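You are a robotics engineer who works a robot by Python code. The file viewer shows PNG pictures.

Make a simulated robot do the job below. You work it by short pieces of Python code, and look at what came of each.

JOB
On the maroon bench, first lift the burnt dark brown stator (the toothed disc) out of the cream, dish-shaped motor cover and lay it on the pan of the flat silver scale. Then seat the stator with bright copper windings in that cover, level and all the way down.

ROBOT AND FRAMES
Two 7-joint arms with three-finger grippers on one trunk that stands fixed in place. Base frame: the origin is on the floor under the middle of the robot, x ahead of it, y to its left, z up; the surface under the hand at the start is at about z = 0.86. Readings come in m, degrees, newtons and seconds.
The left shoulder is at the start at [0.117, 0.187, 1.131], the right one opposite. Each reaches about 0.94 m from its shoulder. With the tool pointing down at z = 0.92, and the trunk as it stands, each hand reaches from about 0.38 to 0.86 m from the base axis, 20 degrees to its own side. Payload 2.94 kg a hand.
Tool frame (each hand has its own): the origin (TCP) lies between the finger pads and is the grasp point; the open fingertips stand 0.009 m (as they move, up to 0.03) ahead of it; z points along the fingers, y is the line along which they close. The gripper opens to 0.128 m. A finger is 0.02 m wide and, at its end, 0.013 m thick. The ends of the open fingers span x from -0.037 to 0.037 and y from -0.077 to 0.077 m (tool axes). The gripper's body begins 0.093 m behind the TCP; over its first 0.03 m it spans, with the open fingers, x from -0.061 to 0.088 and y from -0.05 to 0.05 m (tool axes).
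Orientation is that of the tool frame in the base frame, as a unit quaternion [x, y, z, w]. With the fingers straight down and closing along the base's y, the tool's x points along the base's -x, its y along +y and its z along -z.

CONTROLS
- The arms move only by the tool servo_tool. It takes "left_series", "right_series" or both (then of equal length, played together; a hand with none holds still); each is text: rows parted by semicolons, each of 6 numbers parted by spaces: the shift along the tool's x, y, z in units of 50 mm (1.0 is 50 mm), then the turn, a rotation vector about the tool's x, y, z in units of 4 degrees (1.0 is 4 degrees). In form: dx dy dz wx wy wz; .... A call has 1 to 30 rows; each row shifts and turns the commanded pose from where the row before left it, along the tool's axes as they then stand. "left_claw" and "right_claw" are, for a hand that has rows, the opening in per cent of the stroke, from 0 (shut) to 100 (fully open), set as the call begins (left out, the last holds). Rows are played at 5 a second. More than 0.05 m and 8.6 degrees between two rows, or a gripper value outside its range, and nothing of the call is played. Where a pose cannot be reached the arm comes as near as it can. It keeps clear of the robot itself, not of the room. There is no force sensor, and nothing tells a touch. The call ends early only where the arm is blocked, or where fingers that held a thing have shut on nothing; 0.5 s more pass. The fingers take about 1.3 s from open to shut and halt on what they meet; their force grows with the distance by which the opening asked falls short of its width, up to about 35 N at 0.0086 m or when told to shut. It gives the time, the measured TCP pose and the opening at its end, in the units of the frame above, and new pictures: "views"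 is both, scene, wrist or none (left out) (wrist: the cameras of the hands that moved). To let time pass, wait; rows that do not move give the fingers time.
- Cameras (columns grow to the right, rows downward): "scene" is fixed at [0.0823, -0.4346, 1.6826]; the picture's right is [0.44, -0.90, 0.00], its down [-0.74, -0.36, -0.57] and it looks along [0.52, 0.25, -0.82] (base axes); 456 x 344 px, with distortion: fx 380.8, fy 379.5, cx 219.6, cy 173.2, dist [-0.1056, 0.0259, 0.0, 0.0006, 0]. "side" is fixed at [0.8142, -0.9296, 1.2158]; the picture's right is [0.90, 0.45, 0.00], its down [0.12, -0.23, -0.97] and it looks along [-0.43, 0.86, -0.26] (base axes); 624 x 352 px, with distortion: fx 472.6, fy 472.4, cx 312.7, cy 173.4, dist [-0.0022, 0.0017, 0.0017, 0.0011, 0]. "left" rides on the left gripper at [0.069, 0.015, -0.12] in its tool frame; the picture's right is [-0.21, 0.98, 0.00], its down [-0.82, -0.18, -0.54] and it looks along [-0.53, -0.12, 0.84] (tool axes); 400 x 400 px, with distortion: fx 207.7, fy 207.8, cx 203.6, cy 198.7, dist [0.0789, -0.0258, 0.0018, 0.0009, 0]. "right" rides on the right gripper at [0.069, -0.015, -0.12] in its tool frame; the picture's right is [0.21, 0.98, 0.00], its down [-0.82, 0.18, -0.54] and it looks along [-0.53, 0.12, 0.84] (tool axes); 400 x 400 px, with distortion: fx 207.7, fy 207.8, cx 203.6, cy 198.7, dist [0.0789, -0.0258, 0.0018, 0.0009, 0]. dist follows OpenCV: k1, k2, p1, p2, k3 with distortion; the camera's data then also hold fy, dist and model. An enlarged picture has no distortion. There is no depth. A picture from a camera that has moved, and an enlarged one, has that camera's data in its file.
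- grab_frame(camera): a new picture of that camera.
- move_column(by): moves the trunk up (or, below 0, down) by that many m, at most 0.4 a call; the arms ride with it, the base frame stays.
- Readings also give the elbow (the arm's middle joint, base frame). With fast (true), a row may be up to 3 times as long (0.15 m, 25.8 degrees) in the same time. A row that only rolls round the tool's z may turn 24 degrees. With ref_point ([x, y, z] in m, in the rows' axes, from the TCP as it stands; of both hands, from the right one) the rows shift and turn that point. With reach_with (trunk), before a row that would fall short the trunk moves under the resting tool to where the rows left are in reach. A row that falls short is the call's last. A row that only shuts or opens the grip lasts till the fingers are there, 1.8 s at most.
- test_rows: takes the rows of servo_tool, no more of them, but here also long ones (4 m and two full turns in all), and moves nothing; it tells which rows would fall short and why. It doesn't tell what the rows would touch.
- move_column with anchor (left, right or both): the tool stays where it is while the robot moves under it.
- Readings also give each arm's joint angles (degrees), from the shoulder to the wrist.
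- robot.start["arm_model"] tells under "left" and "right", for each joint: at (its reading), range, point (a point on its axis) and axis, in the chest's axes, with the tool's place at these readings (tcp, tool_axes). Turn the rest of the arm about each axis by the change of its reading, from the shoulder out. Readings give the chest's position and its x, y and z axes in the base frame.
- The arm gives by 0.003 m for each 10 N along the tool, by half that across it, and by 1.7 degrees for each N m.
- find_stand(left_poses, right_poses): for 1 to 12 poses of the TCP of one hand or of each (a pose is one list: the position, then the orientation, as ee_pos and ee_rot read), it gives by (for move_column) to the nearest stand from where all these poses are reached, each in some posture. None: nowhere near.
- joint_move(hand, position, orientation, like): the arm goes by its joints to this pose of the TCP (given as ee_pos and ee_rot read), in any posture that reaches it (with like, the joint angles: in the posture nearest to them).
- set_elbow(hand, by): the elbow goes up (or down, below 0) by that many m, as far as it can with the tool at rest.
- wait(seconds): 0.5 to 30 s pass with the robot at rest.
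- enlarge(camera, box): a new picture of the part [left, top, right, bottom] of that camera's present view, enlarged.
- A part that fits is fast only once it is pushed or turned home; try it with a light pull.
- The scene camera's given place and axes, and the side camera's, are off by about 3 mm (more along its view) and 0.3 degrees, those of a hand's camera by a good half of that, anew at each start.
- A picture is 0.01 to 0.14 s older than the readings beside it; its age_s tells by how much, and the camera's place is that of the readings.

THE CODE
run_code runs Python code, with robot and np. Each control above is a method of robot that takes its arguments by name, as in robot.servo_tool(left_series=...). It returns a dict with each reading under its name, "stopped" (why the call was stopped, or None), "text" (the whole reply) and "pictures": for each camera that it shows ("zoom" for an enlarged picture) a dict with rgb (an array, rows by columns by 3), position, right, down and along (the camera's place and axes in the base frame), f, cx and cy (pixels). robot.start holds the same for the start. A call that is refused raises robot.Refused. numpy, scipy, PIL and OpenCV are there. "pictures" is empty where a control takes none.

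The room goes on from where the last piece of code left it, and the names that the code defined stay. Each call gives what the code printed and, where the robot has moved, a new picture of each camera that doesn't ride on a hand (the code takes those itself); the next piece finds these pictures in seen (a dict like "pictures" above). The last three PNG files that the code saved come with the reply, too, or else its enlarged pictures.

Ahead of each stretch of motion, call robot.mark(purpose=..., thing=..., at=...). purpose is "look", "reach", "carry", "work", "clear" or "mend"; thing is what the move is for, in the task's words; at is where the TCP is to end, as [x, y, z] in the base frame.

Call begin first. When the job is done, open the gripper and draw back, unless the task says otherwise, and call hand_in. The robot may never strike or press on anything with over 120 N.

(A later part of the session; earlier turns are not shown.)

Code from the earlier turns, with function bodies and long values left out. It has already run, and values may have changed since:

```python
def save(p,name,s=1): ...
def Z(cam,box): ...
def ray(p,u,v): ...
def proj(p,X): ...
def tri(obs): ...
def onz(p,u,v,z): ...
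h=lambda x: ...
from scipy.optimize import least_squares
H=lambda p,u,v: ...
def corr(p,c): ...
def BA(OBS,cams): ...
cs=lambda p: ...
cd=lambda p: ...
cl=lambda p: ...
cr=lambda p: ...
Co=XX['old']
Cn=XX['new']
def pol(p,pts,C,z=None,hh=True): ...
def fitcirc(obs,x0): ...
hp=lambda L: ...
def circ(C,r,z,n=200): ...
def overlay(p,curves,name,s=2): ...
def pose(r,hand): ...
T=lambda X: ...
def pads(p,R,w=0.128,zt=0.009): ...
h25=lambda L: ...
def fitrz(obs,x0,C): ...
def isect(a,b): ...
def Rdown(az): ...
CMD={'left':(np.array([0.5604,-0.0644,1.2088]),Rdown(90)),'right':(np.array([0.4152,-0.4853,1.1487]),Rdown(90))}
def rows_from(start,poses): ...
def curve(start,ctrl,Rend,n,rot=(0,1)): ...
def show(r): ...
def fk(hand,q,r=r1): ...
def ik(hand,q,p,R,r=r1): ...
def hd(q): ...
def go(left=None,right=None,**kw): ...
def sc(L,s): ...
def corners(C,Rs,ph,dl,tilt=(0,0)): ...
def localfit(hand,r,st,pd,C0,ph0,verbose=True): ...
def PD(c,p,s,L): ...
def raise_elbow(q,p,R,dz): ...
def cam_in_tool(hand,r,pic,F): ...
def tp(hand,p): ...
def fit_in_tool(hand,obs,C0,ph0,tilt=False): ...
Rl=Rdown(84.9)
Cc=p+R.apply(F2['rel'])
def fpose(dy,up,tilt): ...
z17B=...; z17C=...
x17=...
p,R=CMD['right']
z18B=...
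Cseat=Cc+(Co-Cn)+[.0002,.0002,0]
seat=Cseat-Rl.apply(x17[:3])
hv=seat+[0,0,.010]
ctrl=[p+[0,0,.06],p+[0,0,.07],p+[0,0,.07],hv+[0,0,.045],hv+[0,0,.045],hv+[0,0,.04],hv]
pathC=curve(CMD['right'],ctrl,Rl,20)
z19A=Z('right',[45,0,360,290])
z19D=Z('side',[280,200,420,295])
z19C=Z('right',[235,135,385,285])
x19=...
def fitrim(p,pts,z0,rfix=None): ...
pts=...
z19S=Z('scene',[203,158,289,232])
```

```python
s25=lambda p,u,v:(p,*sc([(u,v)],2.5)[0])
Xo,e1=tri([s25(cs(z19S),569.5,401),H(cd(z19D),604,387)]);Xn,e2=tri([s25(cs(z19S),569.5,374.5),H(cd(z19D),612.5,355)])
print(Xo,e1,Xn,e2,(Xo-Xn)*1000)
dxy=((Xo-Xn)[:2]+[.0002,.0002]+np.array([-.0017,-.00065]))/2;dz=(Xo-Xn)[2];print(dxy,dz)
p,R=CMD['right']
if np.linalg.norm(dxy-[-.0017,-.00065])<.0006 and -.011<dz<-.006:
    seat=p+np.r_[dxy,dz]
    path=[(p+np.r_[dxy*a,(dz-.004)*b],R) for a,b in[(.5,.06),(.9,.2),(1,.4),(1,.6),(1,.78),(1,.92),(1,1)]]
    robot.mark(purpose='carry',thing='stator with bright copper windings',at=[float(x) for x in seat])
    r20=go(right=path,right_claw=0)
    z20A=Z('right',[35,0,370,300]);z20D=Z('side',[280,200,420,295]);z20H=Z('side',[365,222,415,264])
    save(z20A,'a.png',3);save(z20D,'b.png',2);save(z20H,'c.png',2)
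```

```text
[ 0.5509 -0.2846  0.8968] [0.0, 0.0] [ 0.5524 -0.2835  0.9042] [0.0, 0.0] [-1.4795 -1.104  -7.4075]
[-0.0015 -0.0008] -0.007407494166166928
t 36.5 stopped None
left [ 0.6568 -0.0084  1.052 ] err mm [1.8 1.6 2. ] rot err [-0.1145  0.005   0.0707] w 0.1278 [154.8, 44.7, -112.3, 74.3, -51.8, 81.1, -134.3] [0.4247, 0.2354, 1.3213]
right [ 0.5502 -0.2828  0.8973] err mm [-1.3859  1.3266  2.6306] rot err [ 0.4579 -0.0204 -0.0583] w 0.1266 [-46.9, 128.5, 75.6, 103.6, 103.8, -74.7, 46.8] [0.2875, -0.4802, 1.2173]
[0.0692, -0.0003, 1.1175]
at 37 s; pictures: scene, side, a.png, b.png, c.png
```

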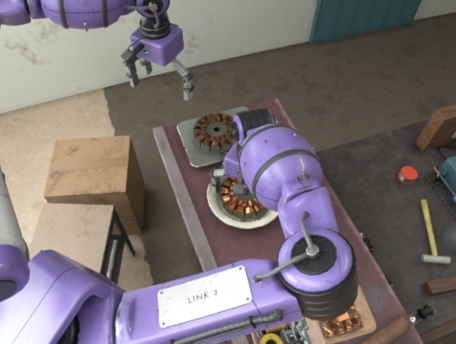

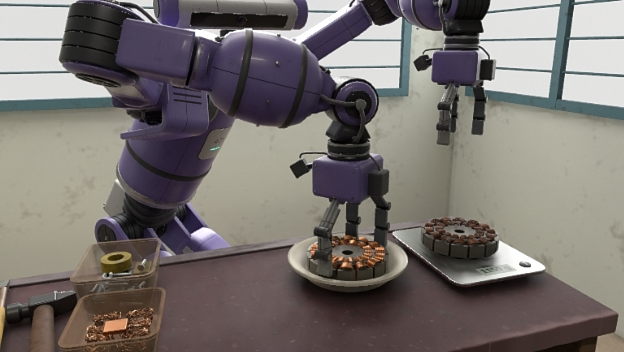

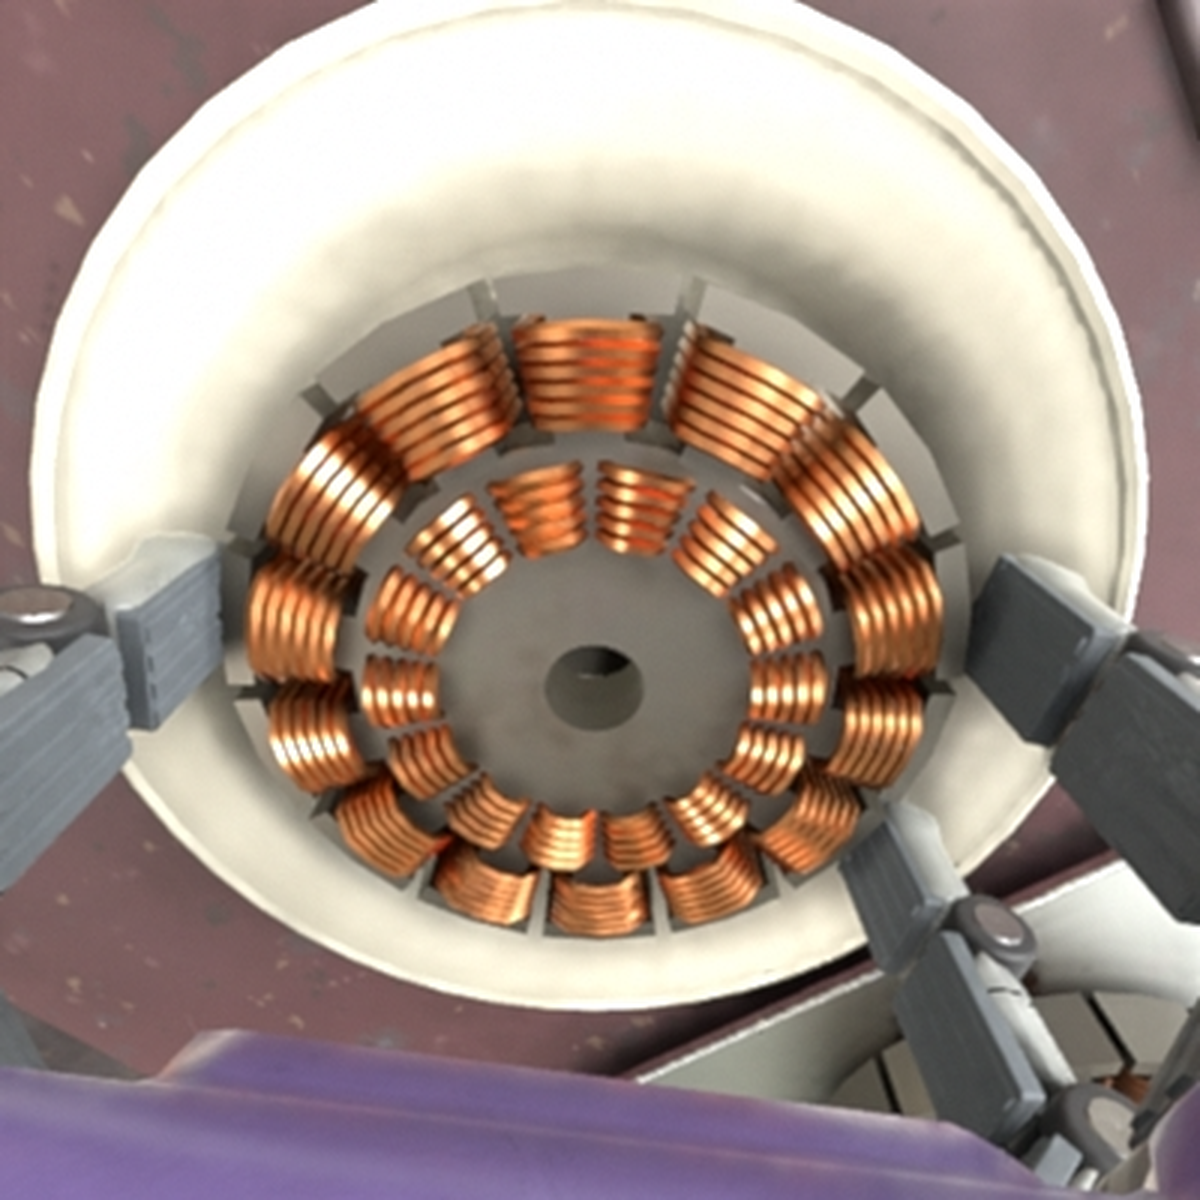

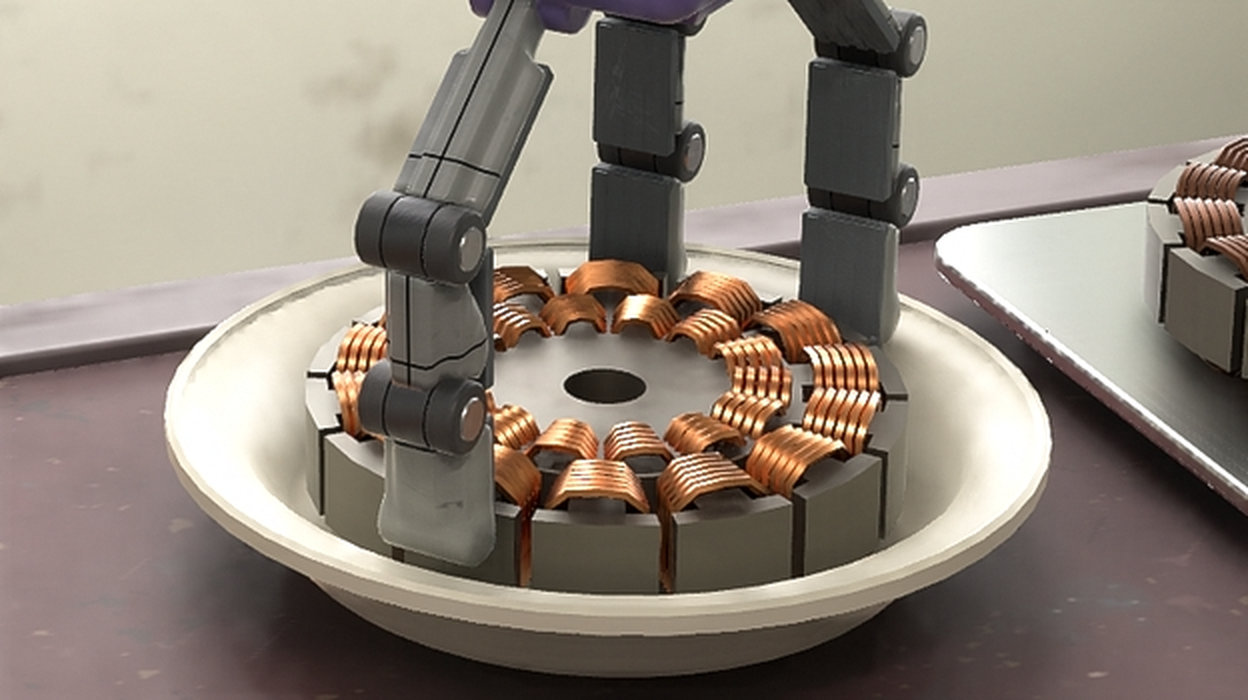

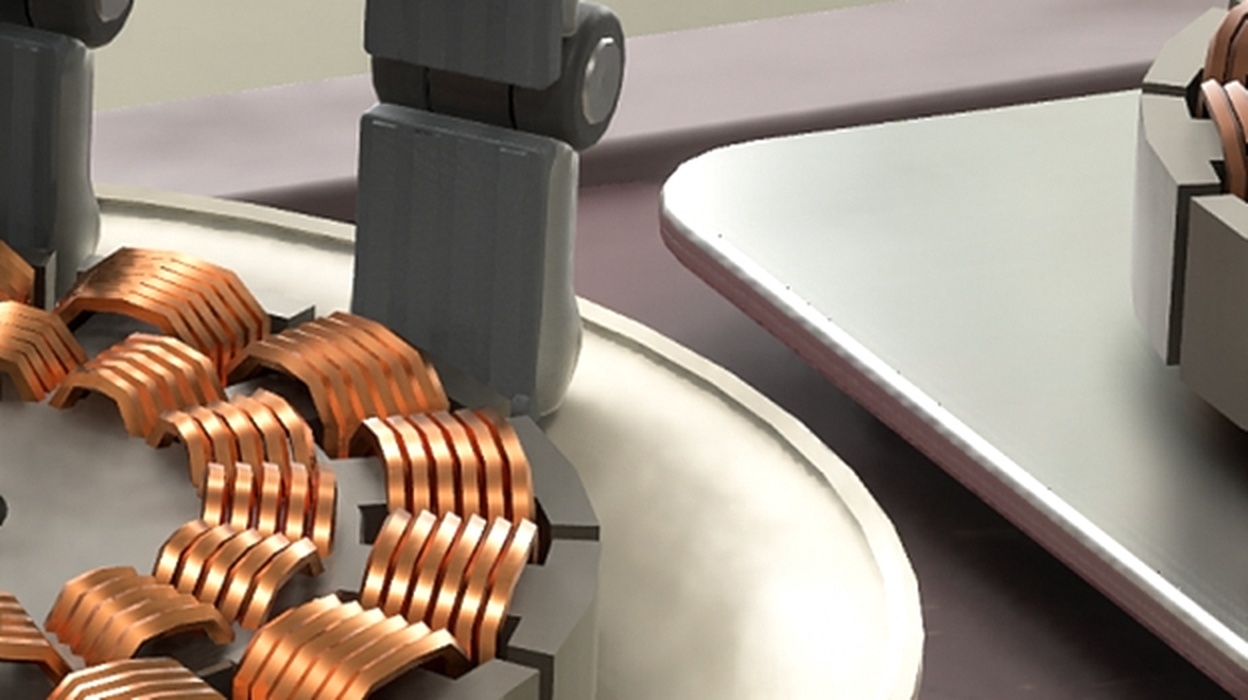

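```python
p,R=CMD['right']
path=[(p+[0,0,z],R) for z in(.0015,.0028,.0033,.0036)]
robot.mark(purpose='clear',thing='stator with bright copper windings',at=[float(x) for x in path[-1][0]])
r21=go(right=path,right_claw=100)
z21D=Z('side',[280,200,420,295]);z21B=Z('right',[50,125,135,210]);z21C=Z('right',[235,135,385,285])
save(z21B,'a.png',2);save(z21D,'b.png',2);save(z21C,'c.png',3)
```

```text
t 38.1 stopped None
left [ 0.6568 -0.0083  1.0521] err mm [1.8 1.7 2.1] rot err [-0.1145  0.005   0.0707] w 0.1278 [154.8, 44.7, -112.3, 74.3, -51.8, 81.1, -134.3] [0.4247, 0.2354, 1.3213]
right [ 0.551  -0.2849  0.8986] err mm [-0.5859 -0.7734  0.3306] rot err [-0.0153 -0.3434 -0.0583] w 0.128 [-46.6, 128.5, 75.2, 103.8, 103.3, -74.7, 47.2] [0.2875, -0.4799, 1.2155]
[0.0692, -0.0001, 1.1175]
at 38 s; pictures: scene, side, a.png, b.png, c.png
```

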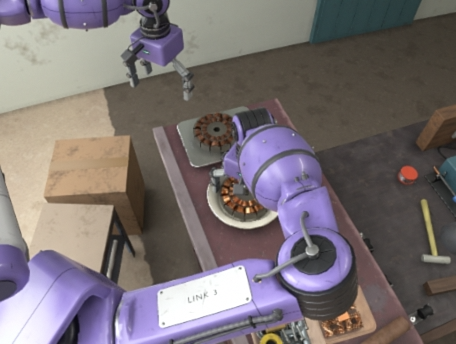

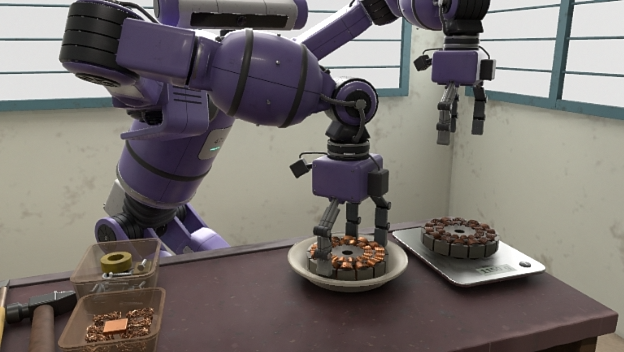

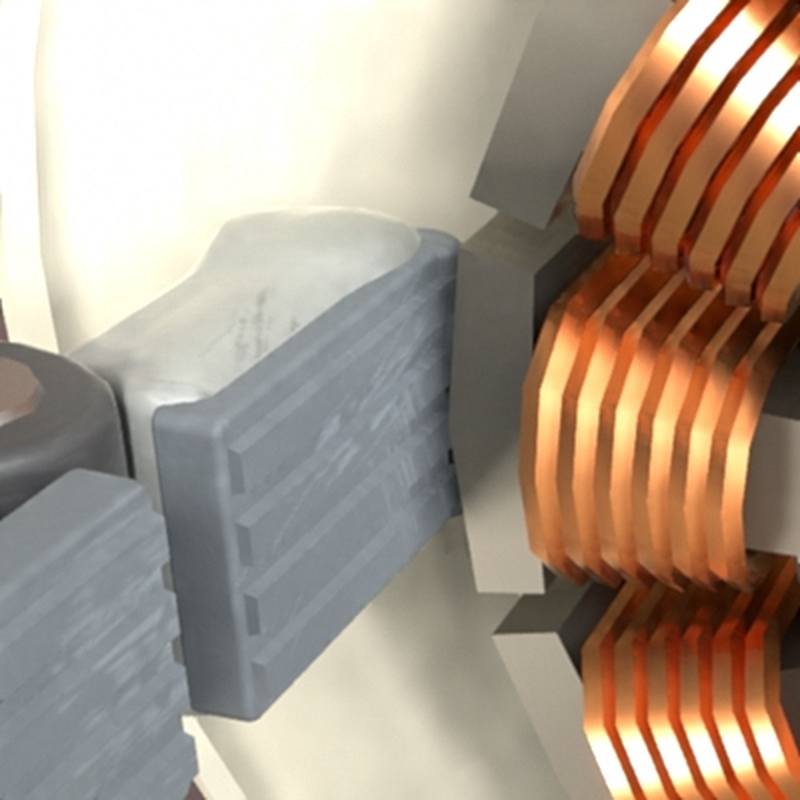

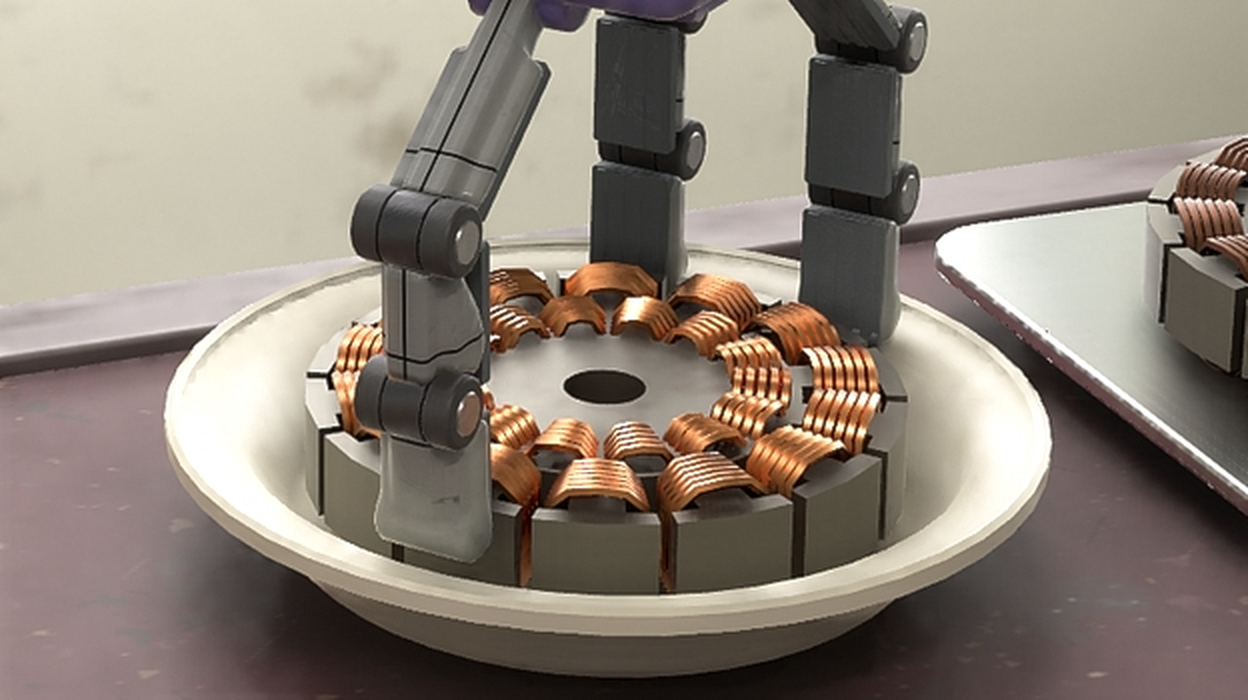

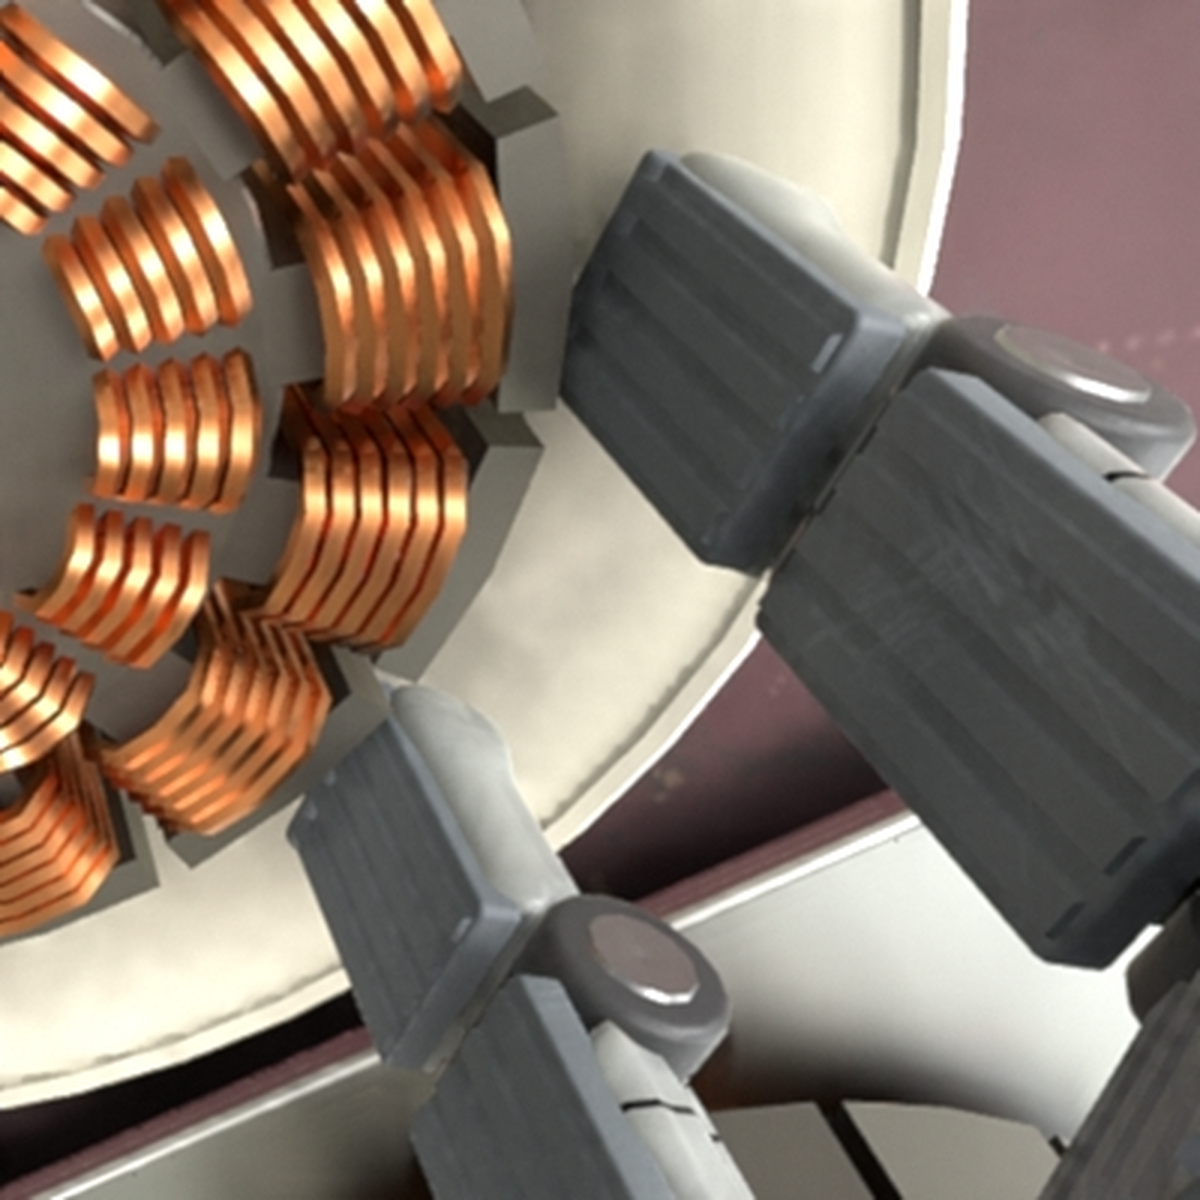

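```python
x21=fit_in_tool('right',[(z21B,sc([(471,196),(458,246),(477,591),(492,633)],2)),(z21C,sc([(559,114),(557,407),(544,448),(161,886),(193,868)],3))],[0,0.001,.003],0,True)
p,R=CMD['right'];p=p+R.apply([0,np.clip(x21[1]-.00115,-.0004,.0004),0])
path=[(p+[0,0,z],R) for z in(.0015,.004,.008,.014,.024,.039)]
e=np.array([.47,-.41,1.06]);s0=path[-1][0];c=s0+[0,0,.085]
for u in(.13,.28,.44,.6,.74,.85,.93,.98,1): path.append(((1-u)**2*s0+2*u*(1-u)*c+u*u*e,R))
t=robot.test_rows(right_series=rows_from(CMD['right'],path))['text'];print(t)
if 'short' not in t:
    robot.mark(purpose='clear',thing='stator with bright copper windings',at=[float(x) for x in e])
    r22=go(right=path,right_claw=100)
    z22D=Z('side',[282,222,414,298]);z22S=Z('scene',[203,158,289,232]);z22W=Z('side',[385,195,555,295])
    cur=[circ(Co,.065,Co[2]),circ(Co,.0088,Co[2])]
    overlay(cd(z22D),cur,'a.png');overlay(cs(z22S),cur,'b.png',2.5);save(z22W,'c.png',2)
```

```text
stator in tool mm [-0.1163  1.6256  2.6404] ph -0.45101490037096004 tilt [-0.0704  0.3902] rms 0.3996626717065006
every row is in reach
t 41.4 stopped None
left [ 0.6568 -0.0082  1.0521] err mm [1.8 1.8 2.1] rot err [-0.1095  0.1195  0.0707] w 0.1278 [154.8, 44.7, -112.3, 74.3, -51.8, 81.1, -134.3] [0.4247, 0.2354, 1.3213]
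right [ 0.4696 -0.4089  1.0619] err mm [-0.4  1.1  1.9] rot err [-0.1145  0.0051 -0.0583] w 0.128 [-27.3, 107.4, 79.9, 104.0, 108.6, -103.1, 33.5] [0.1705, -0.5361, 1.212]
[0.0692, -0.0001, 1.1174]
at 41 s; pictures: scene, side, a.png, b.png, c.png
```

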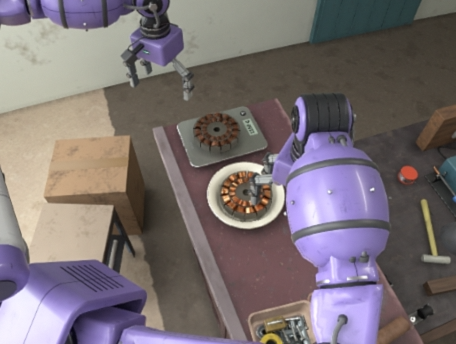

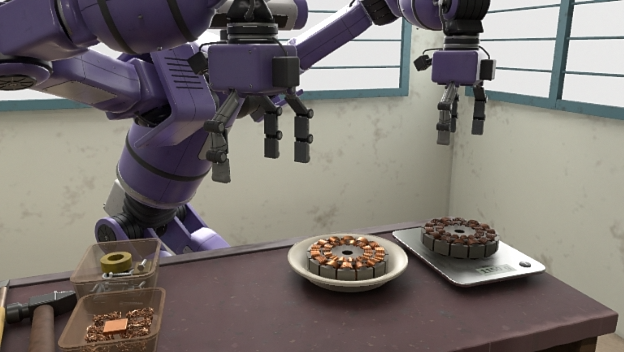

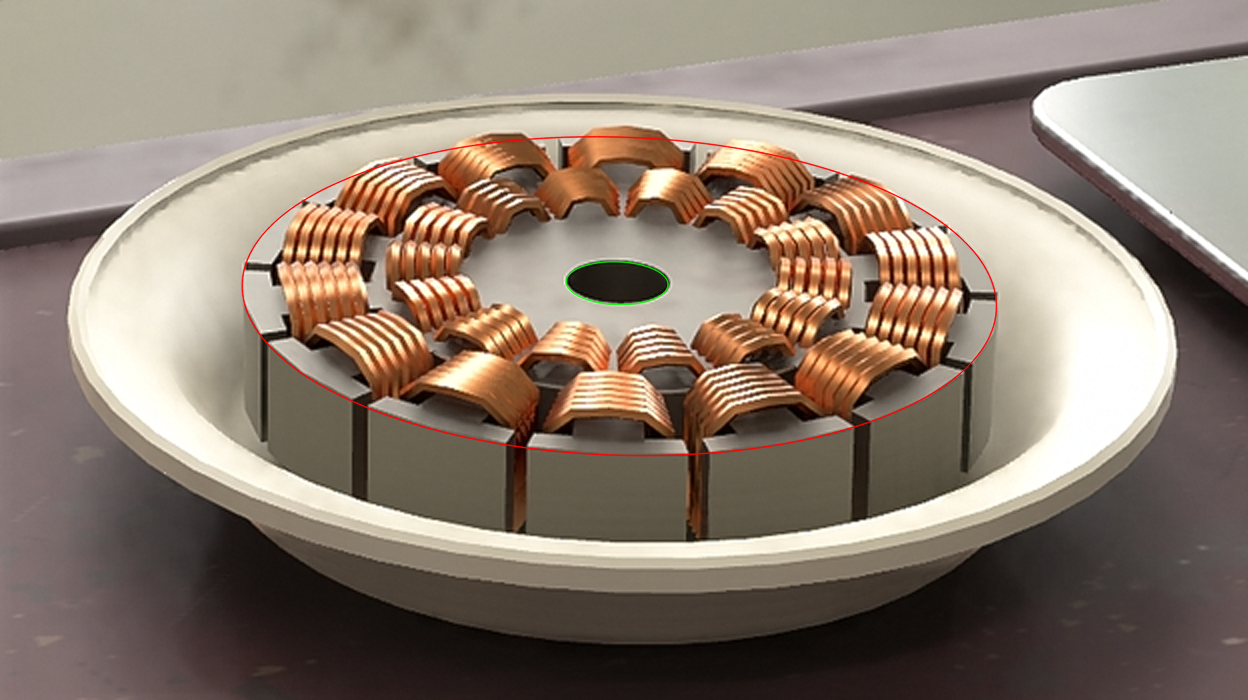

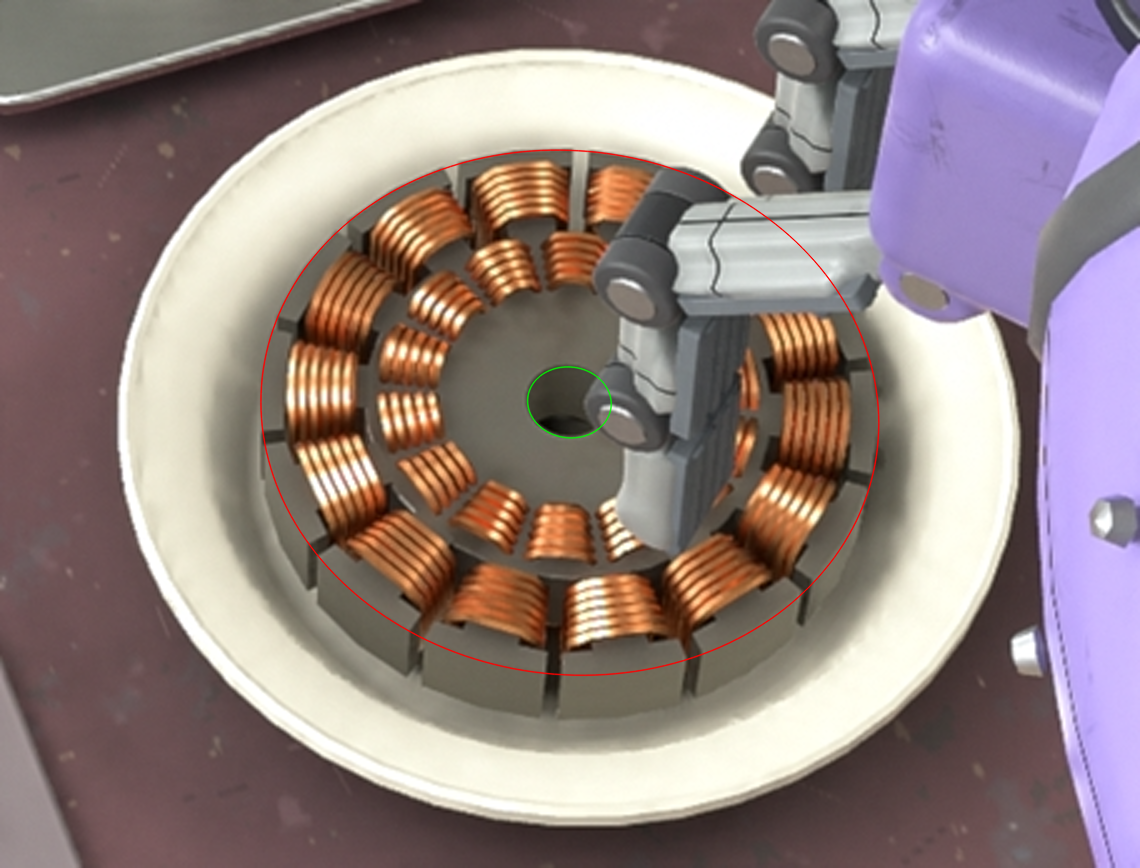

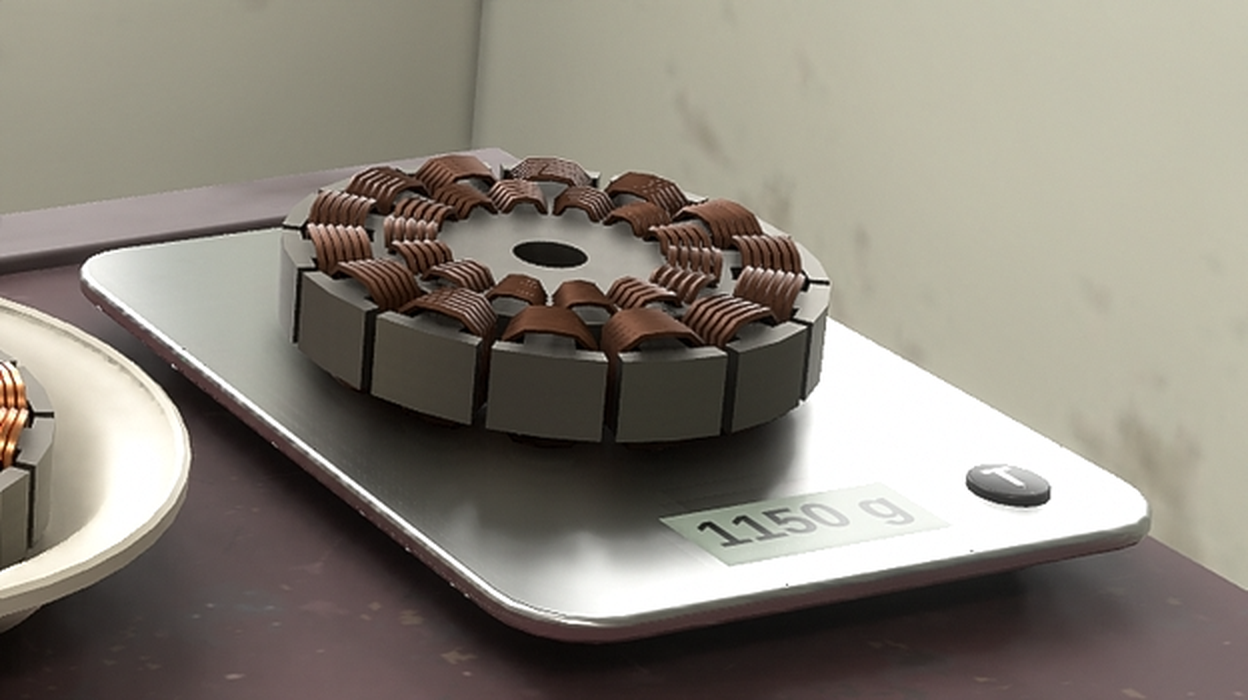

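Request:
hand_in()

```text
Handed in.
```

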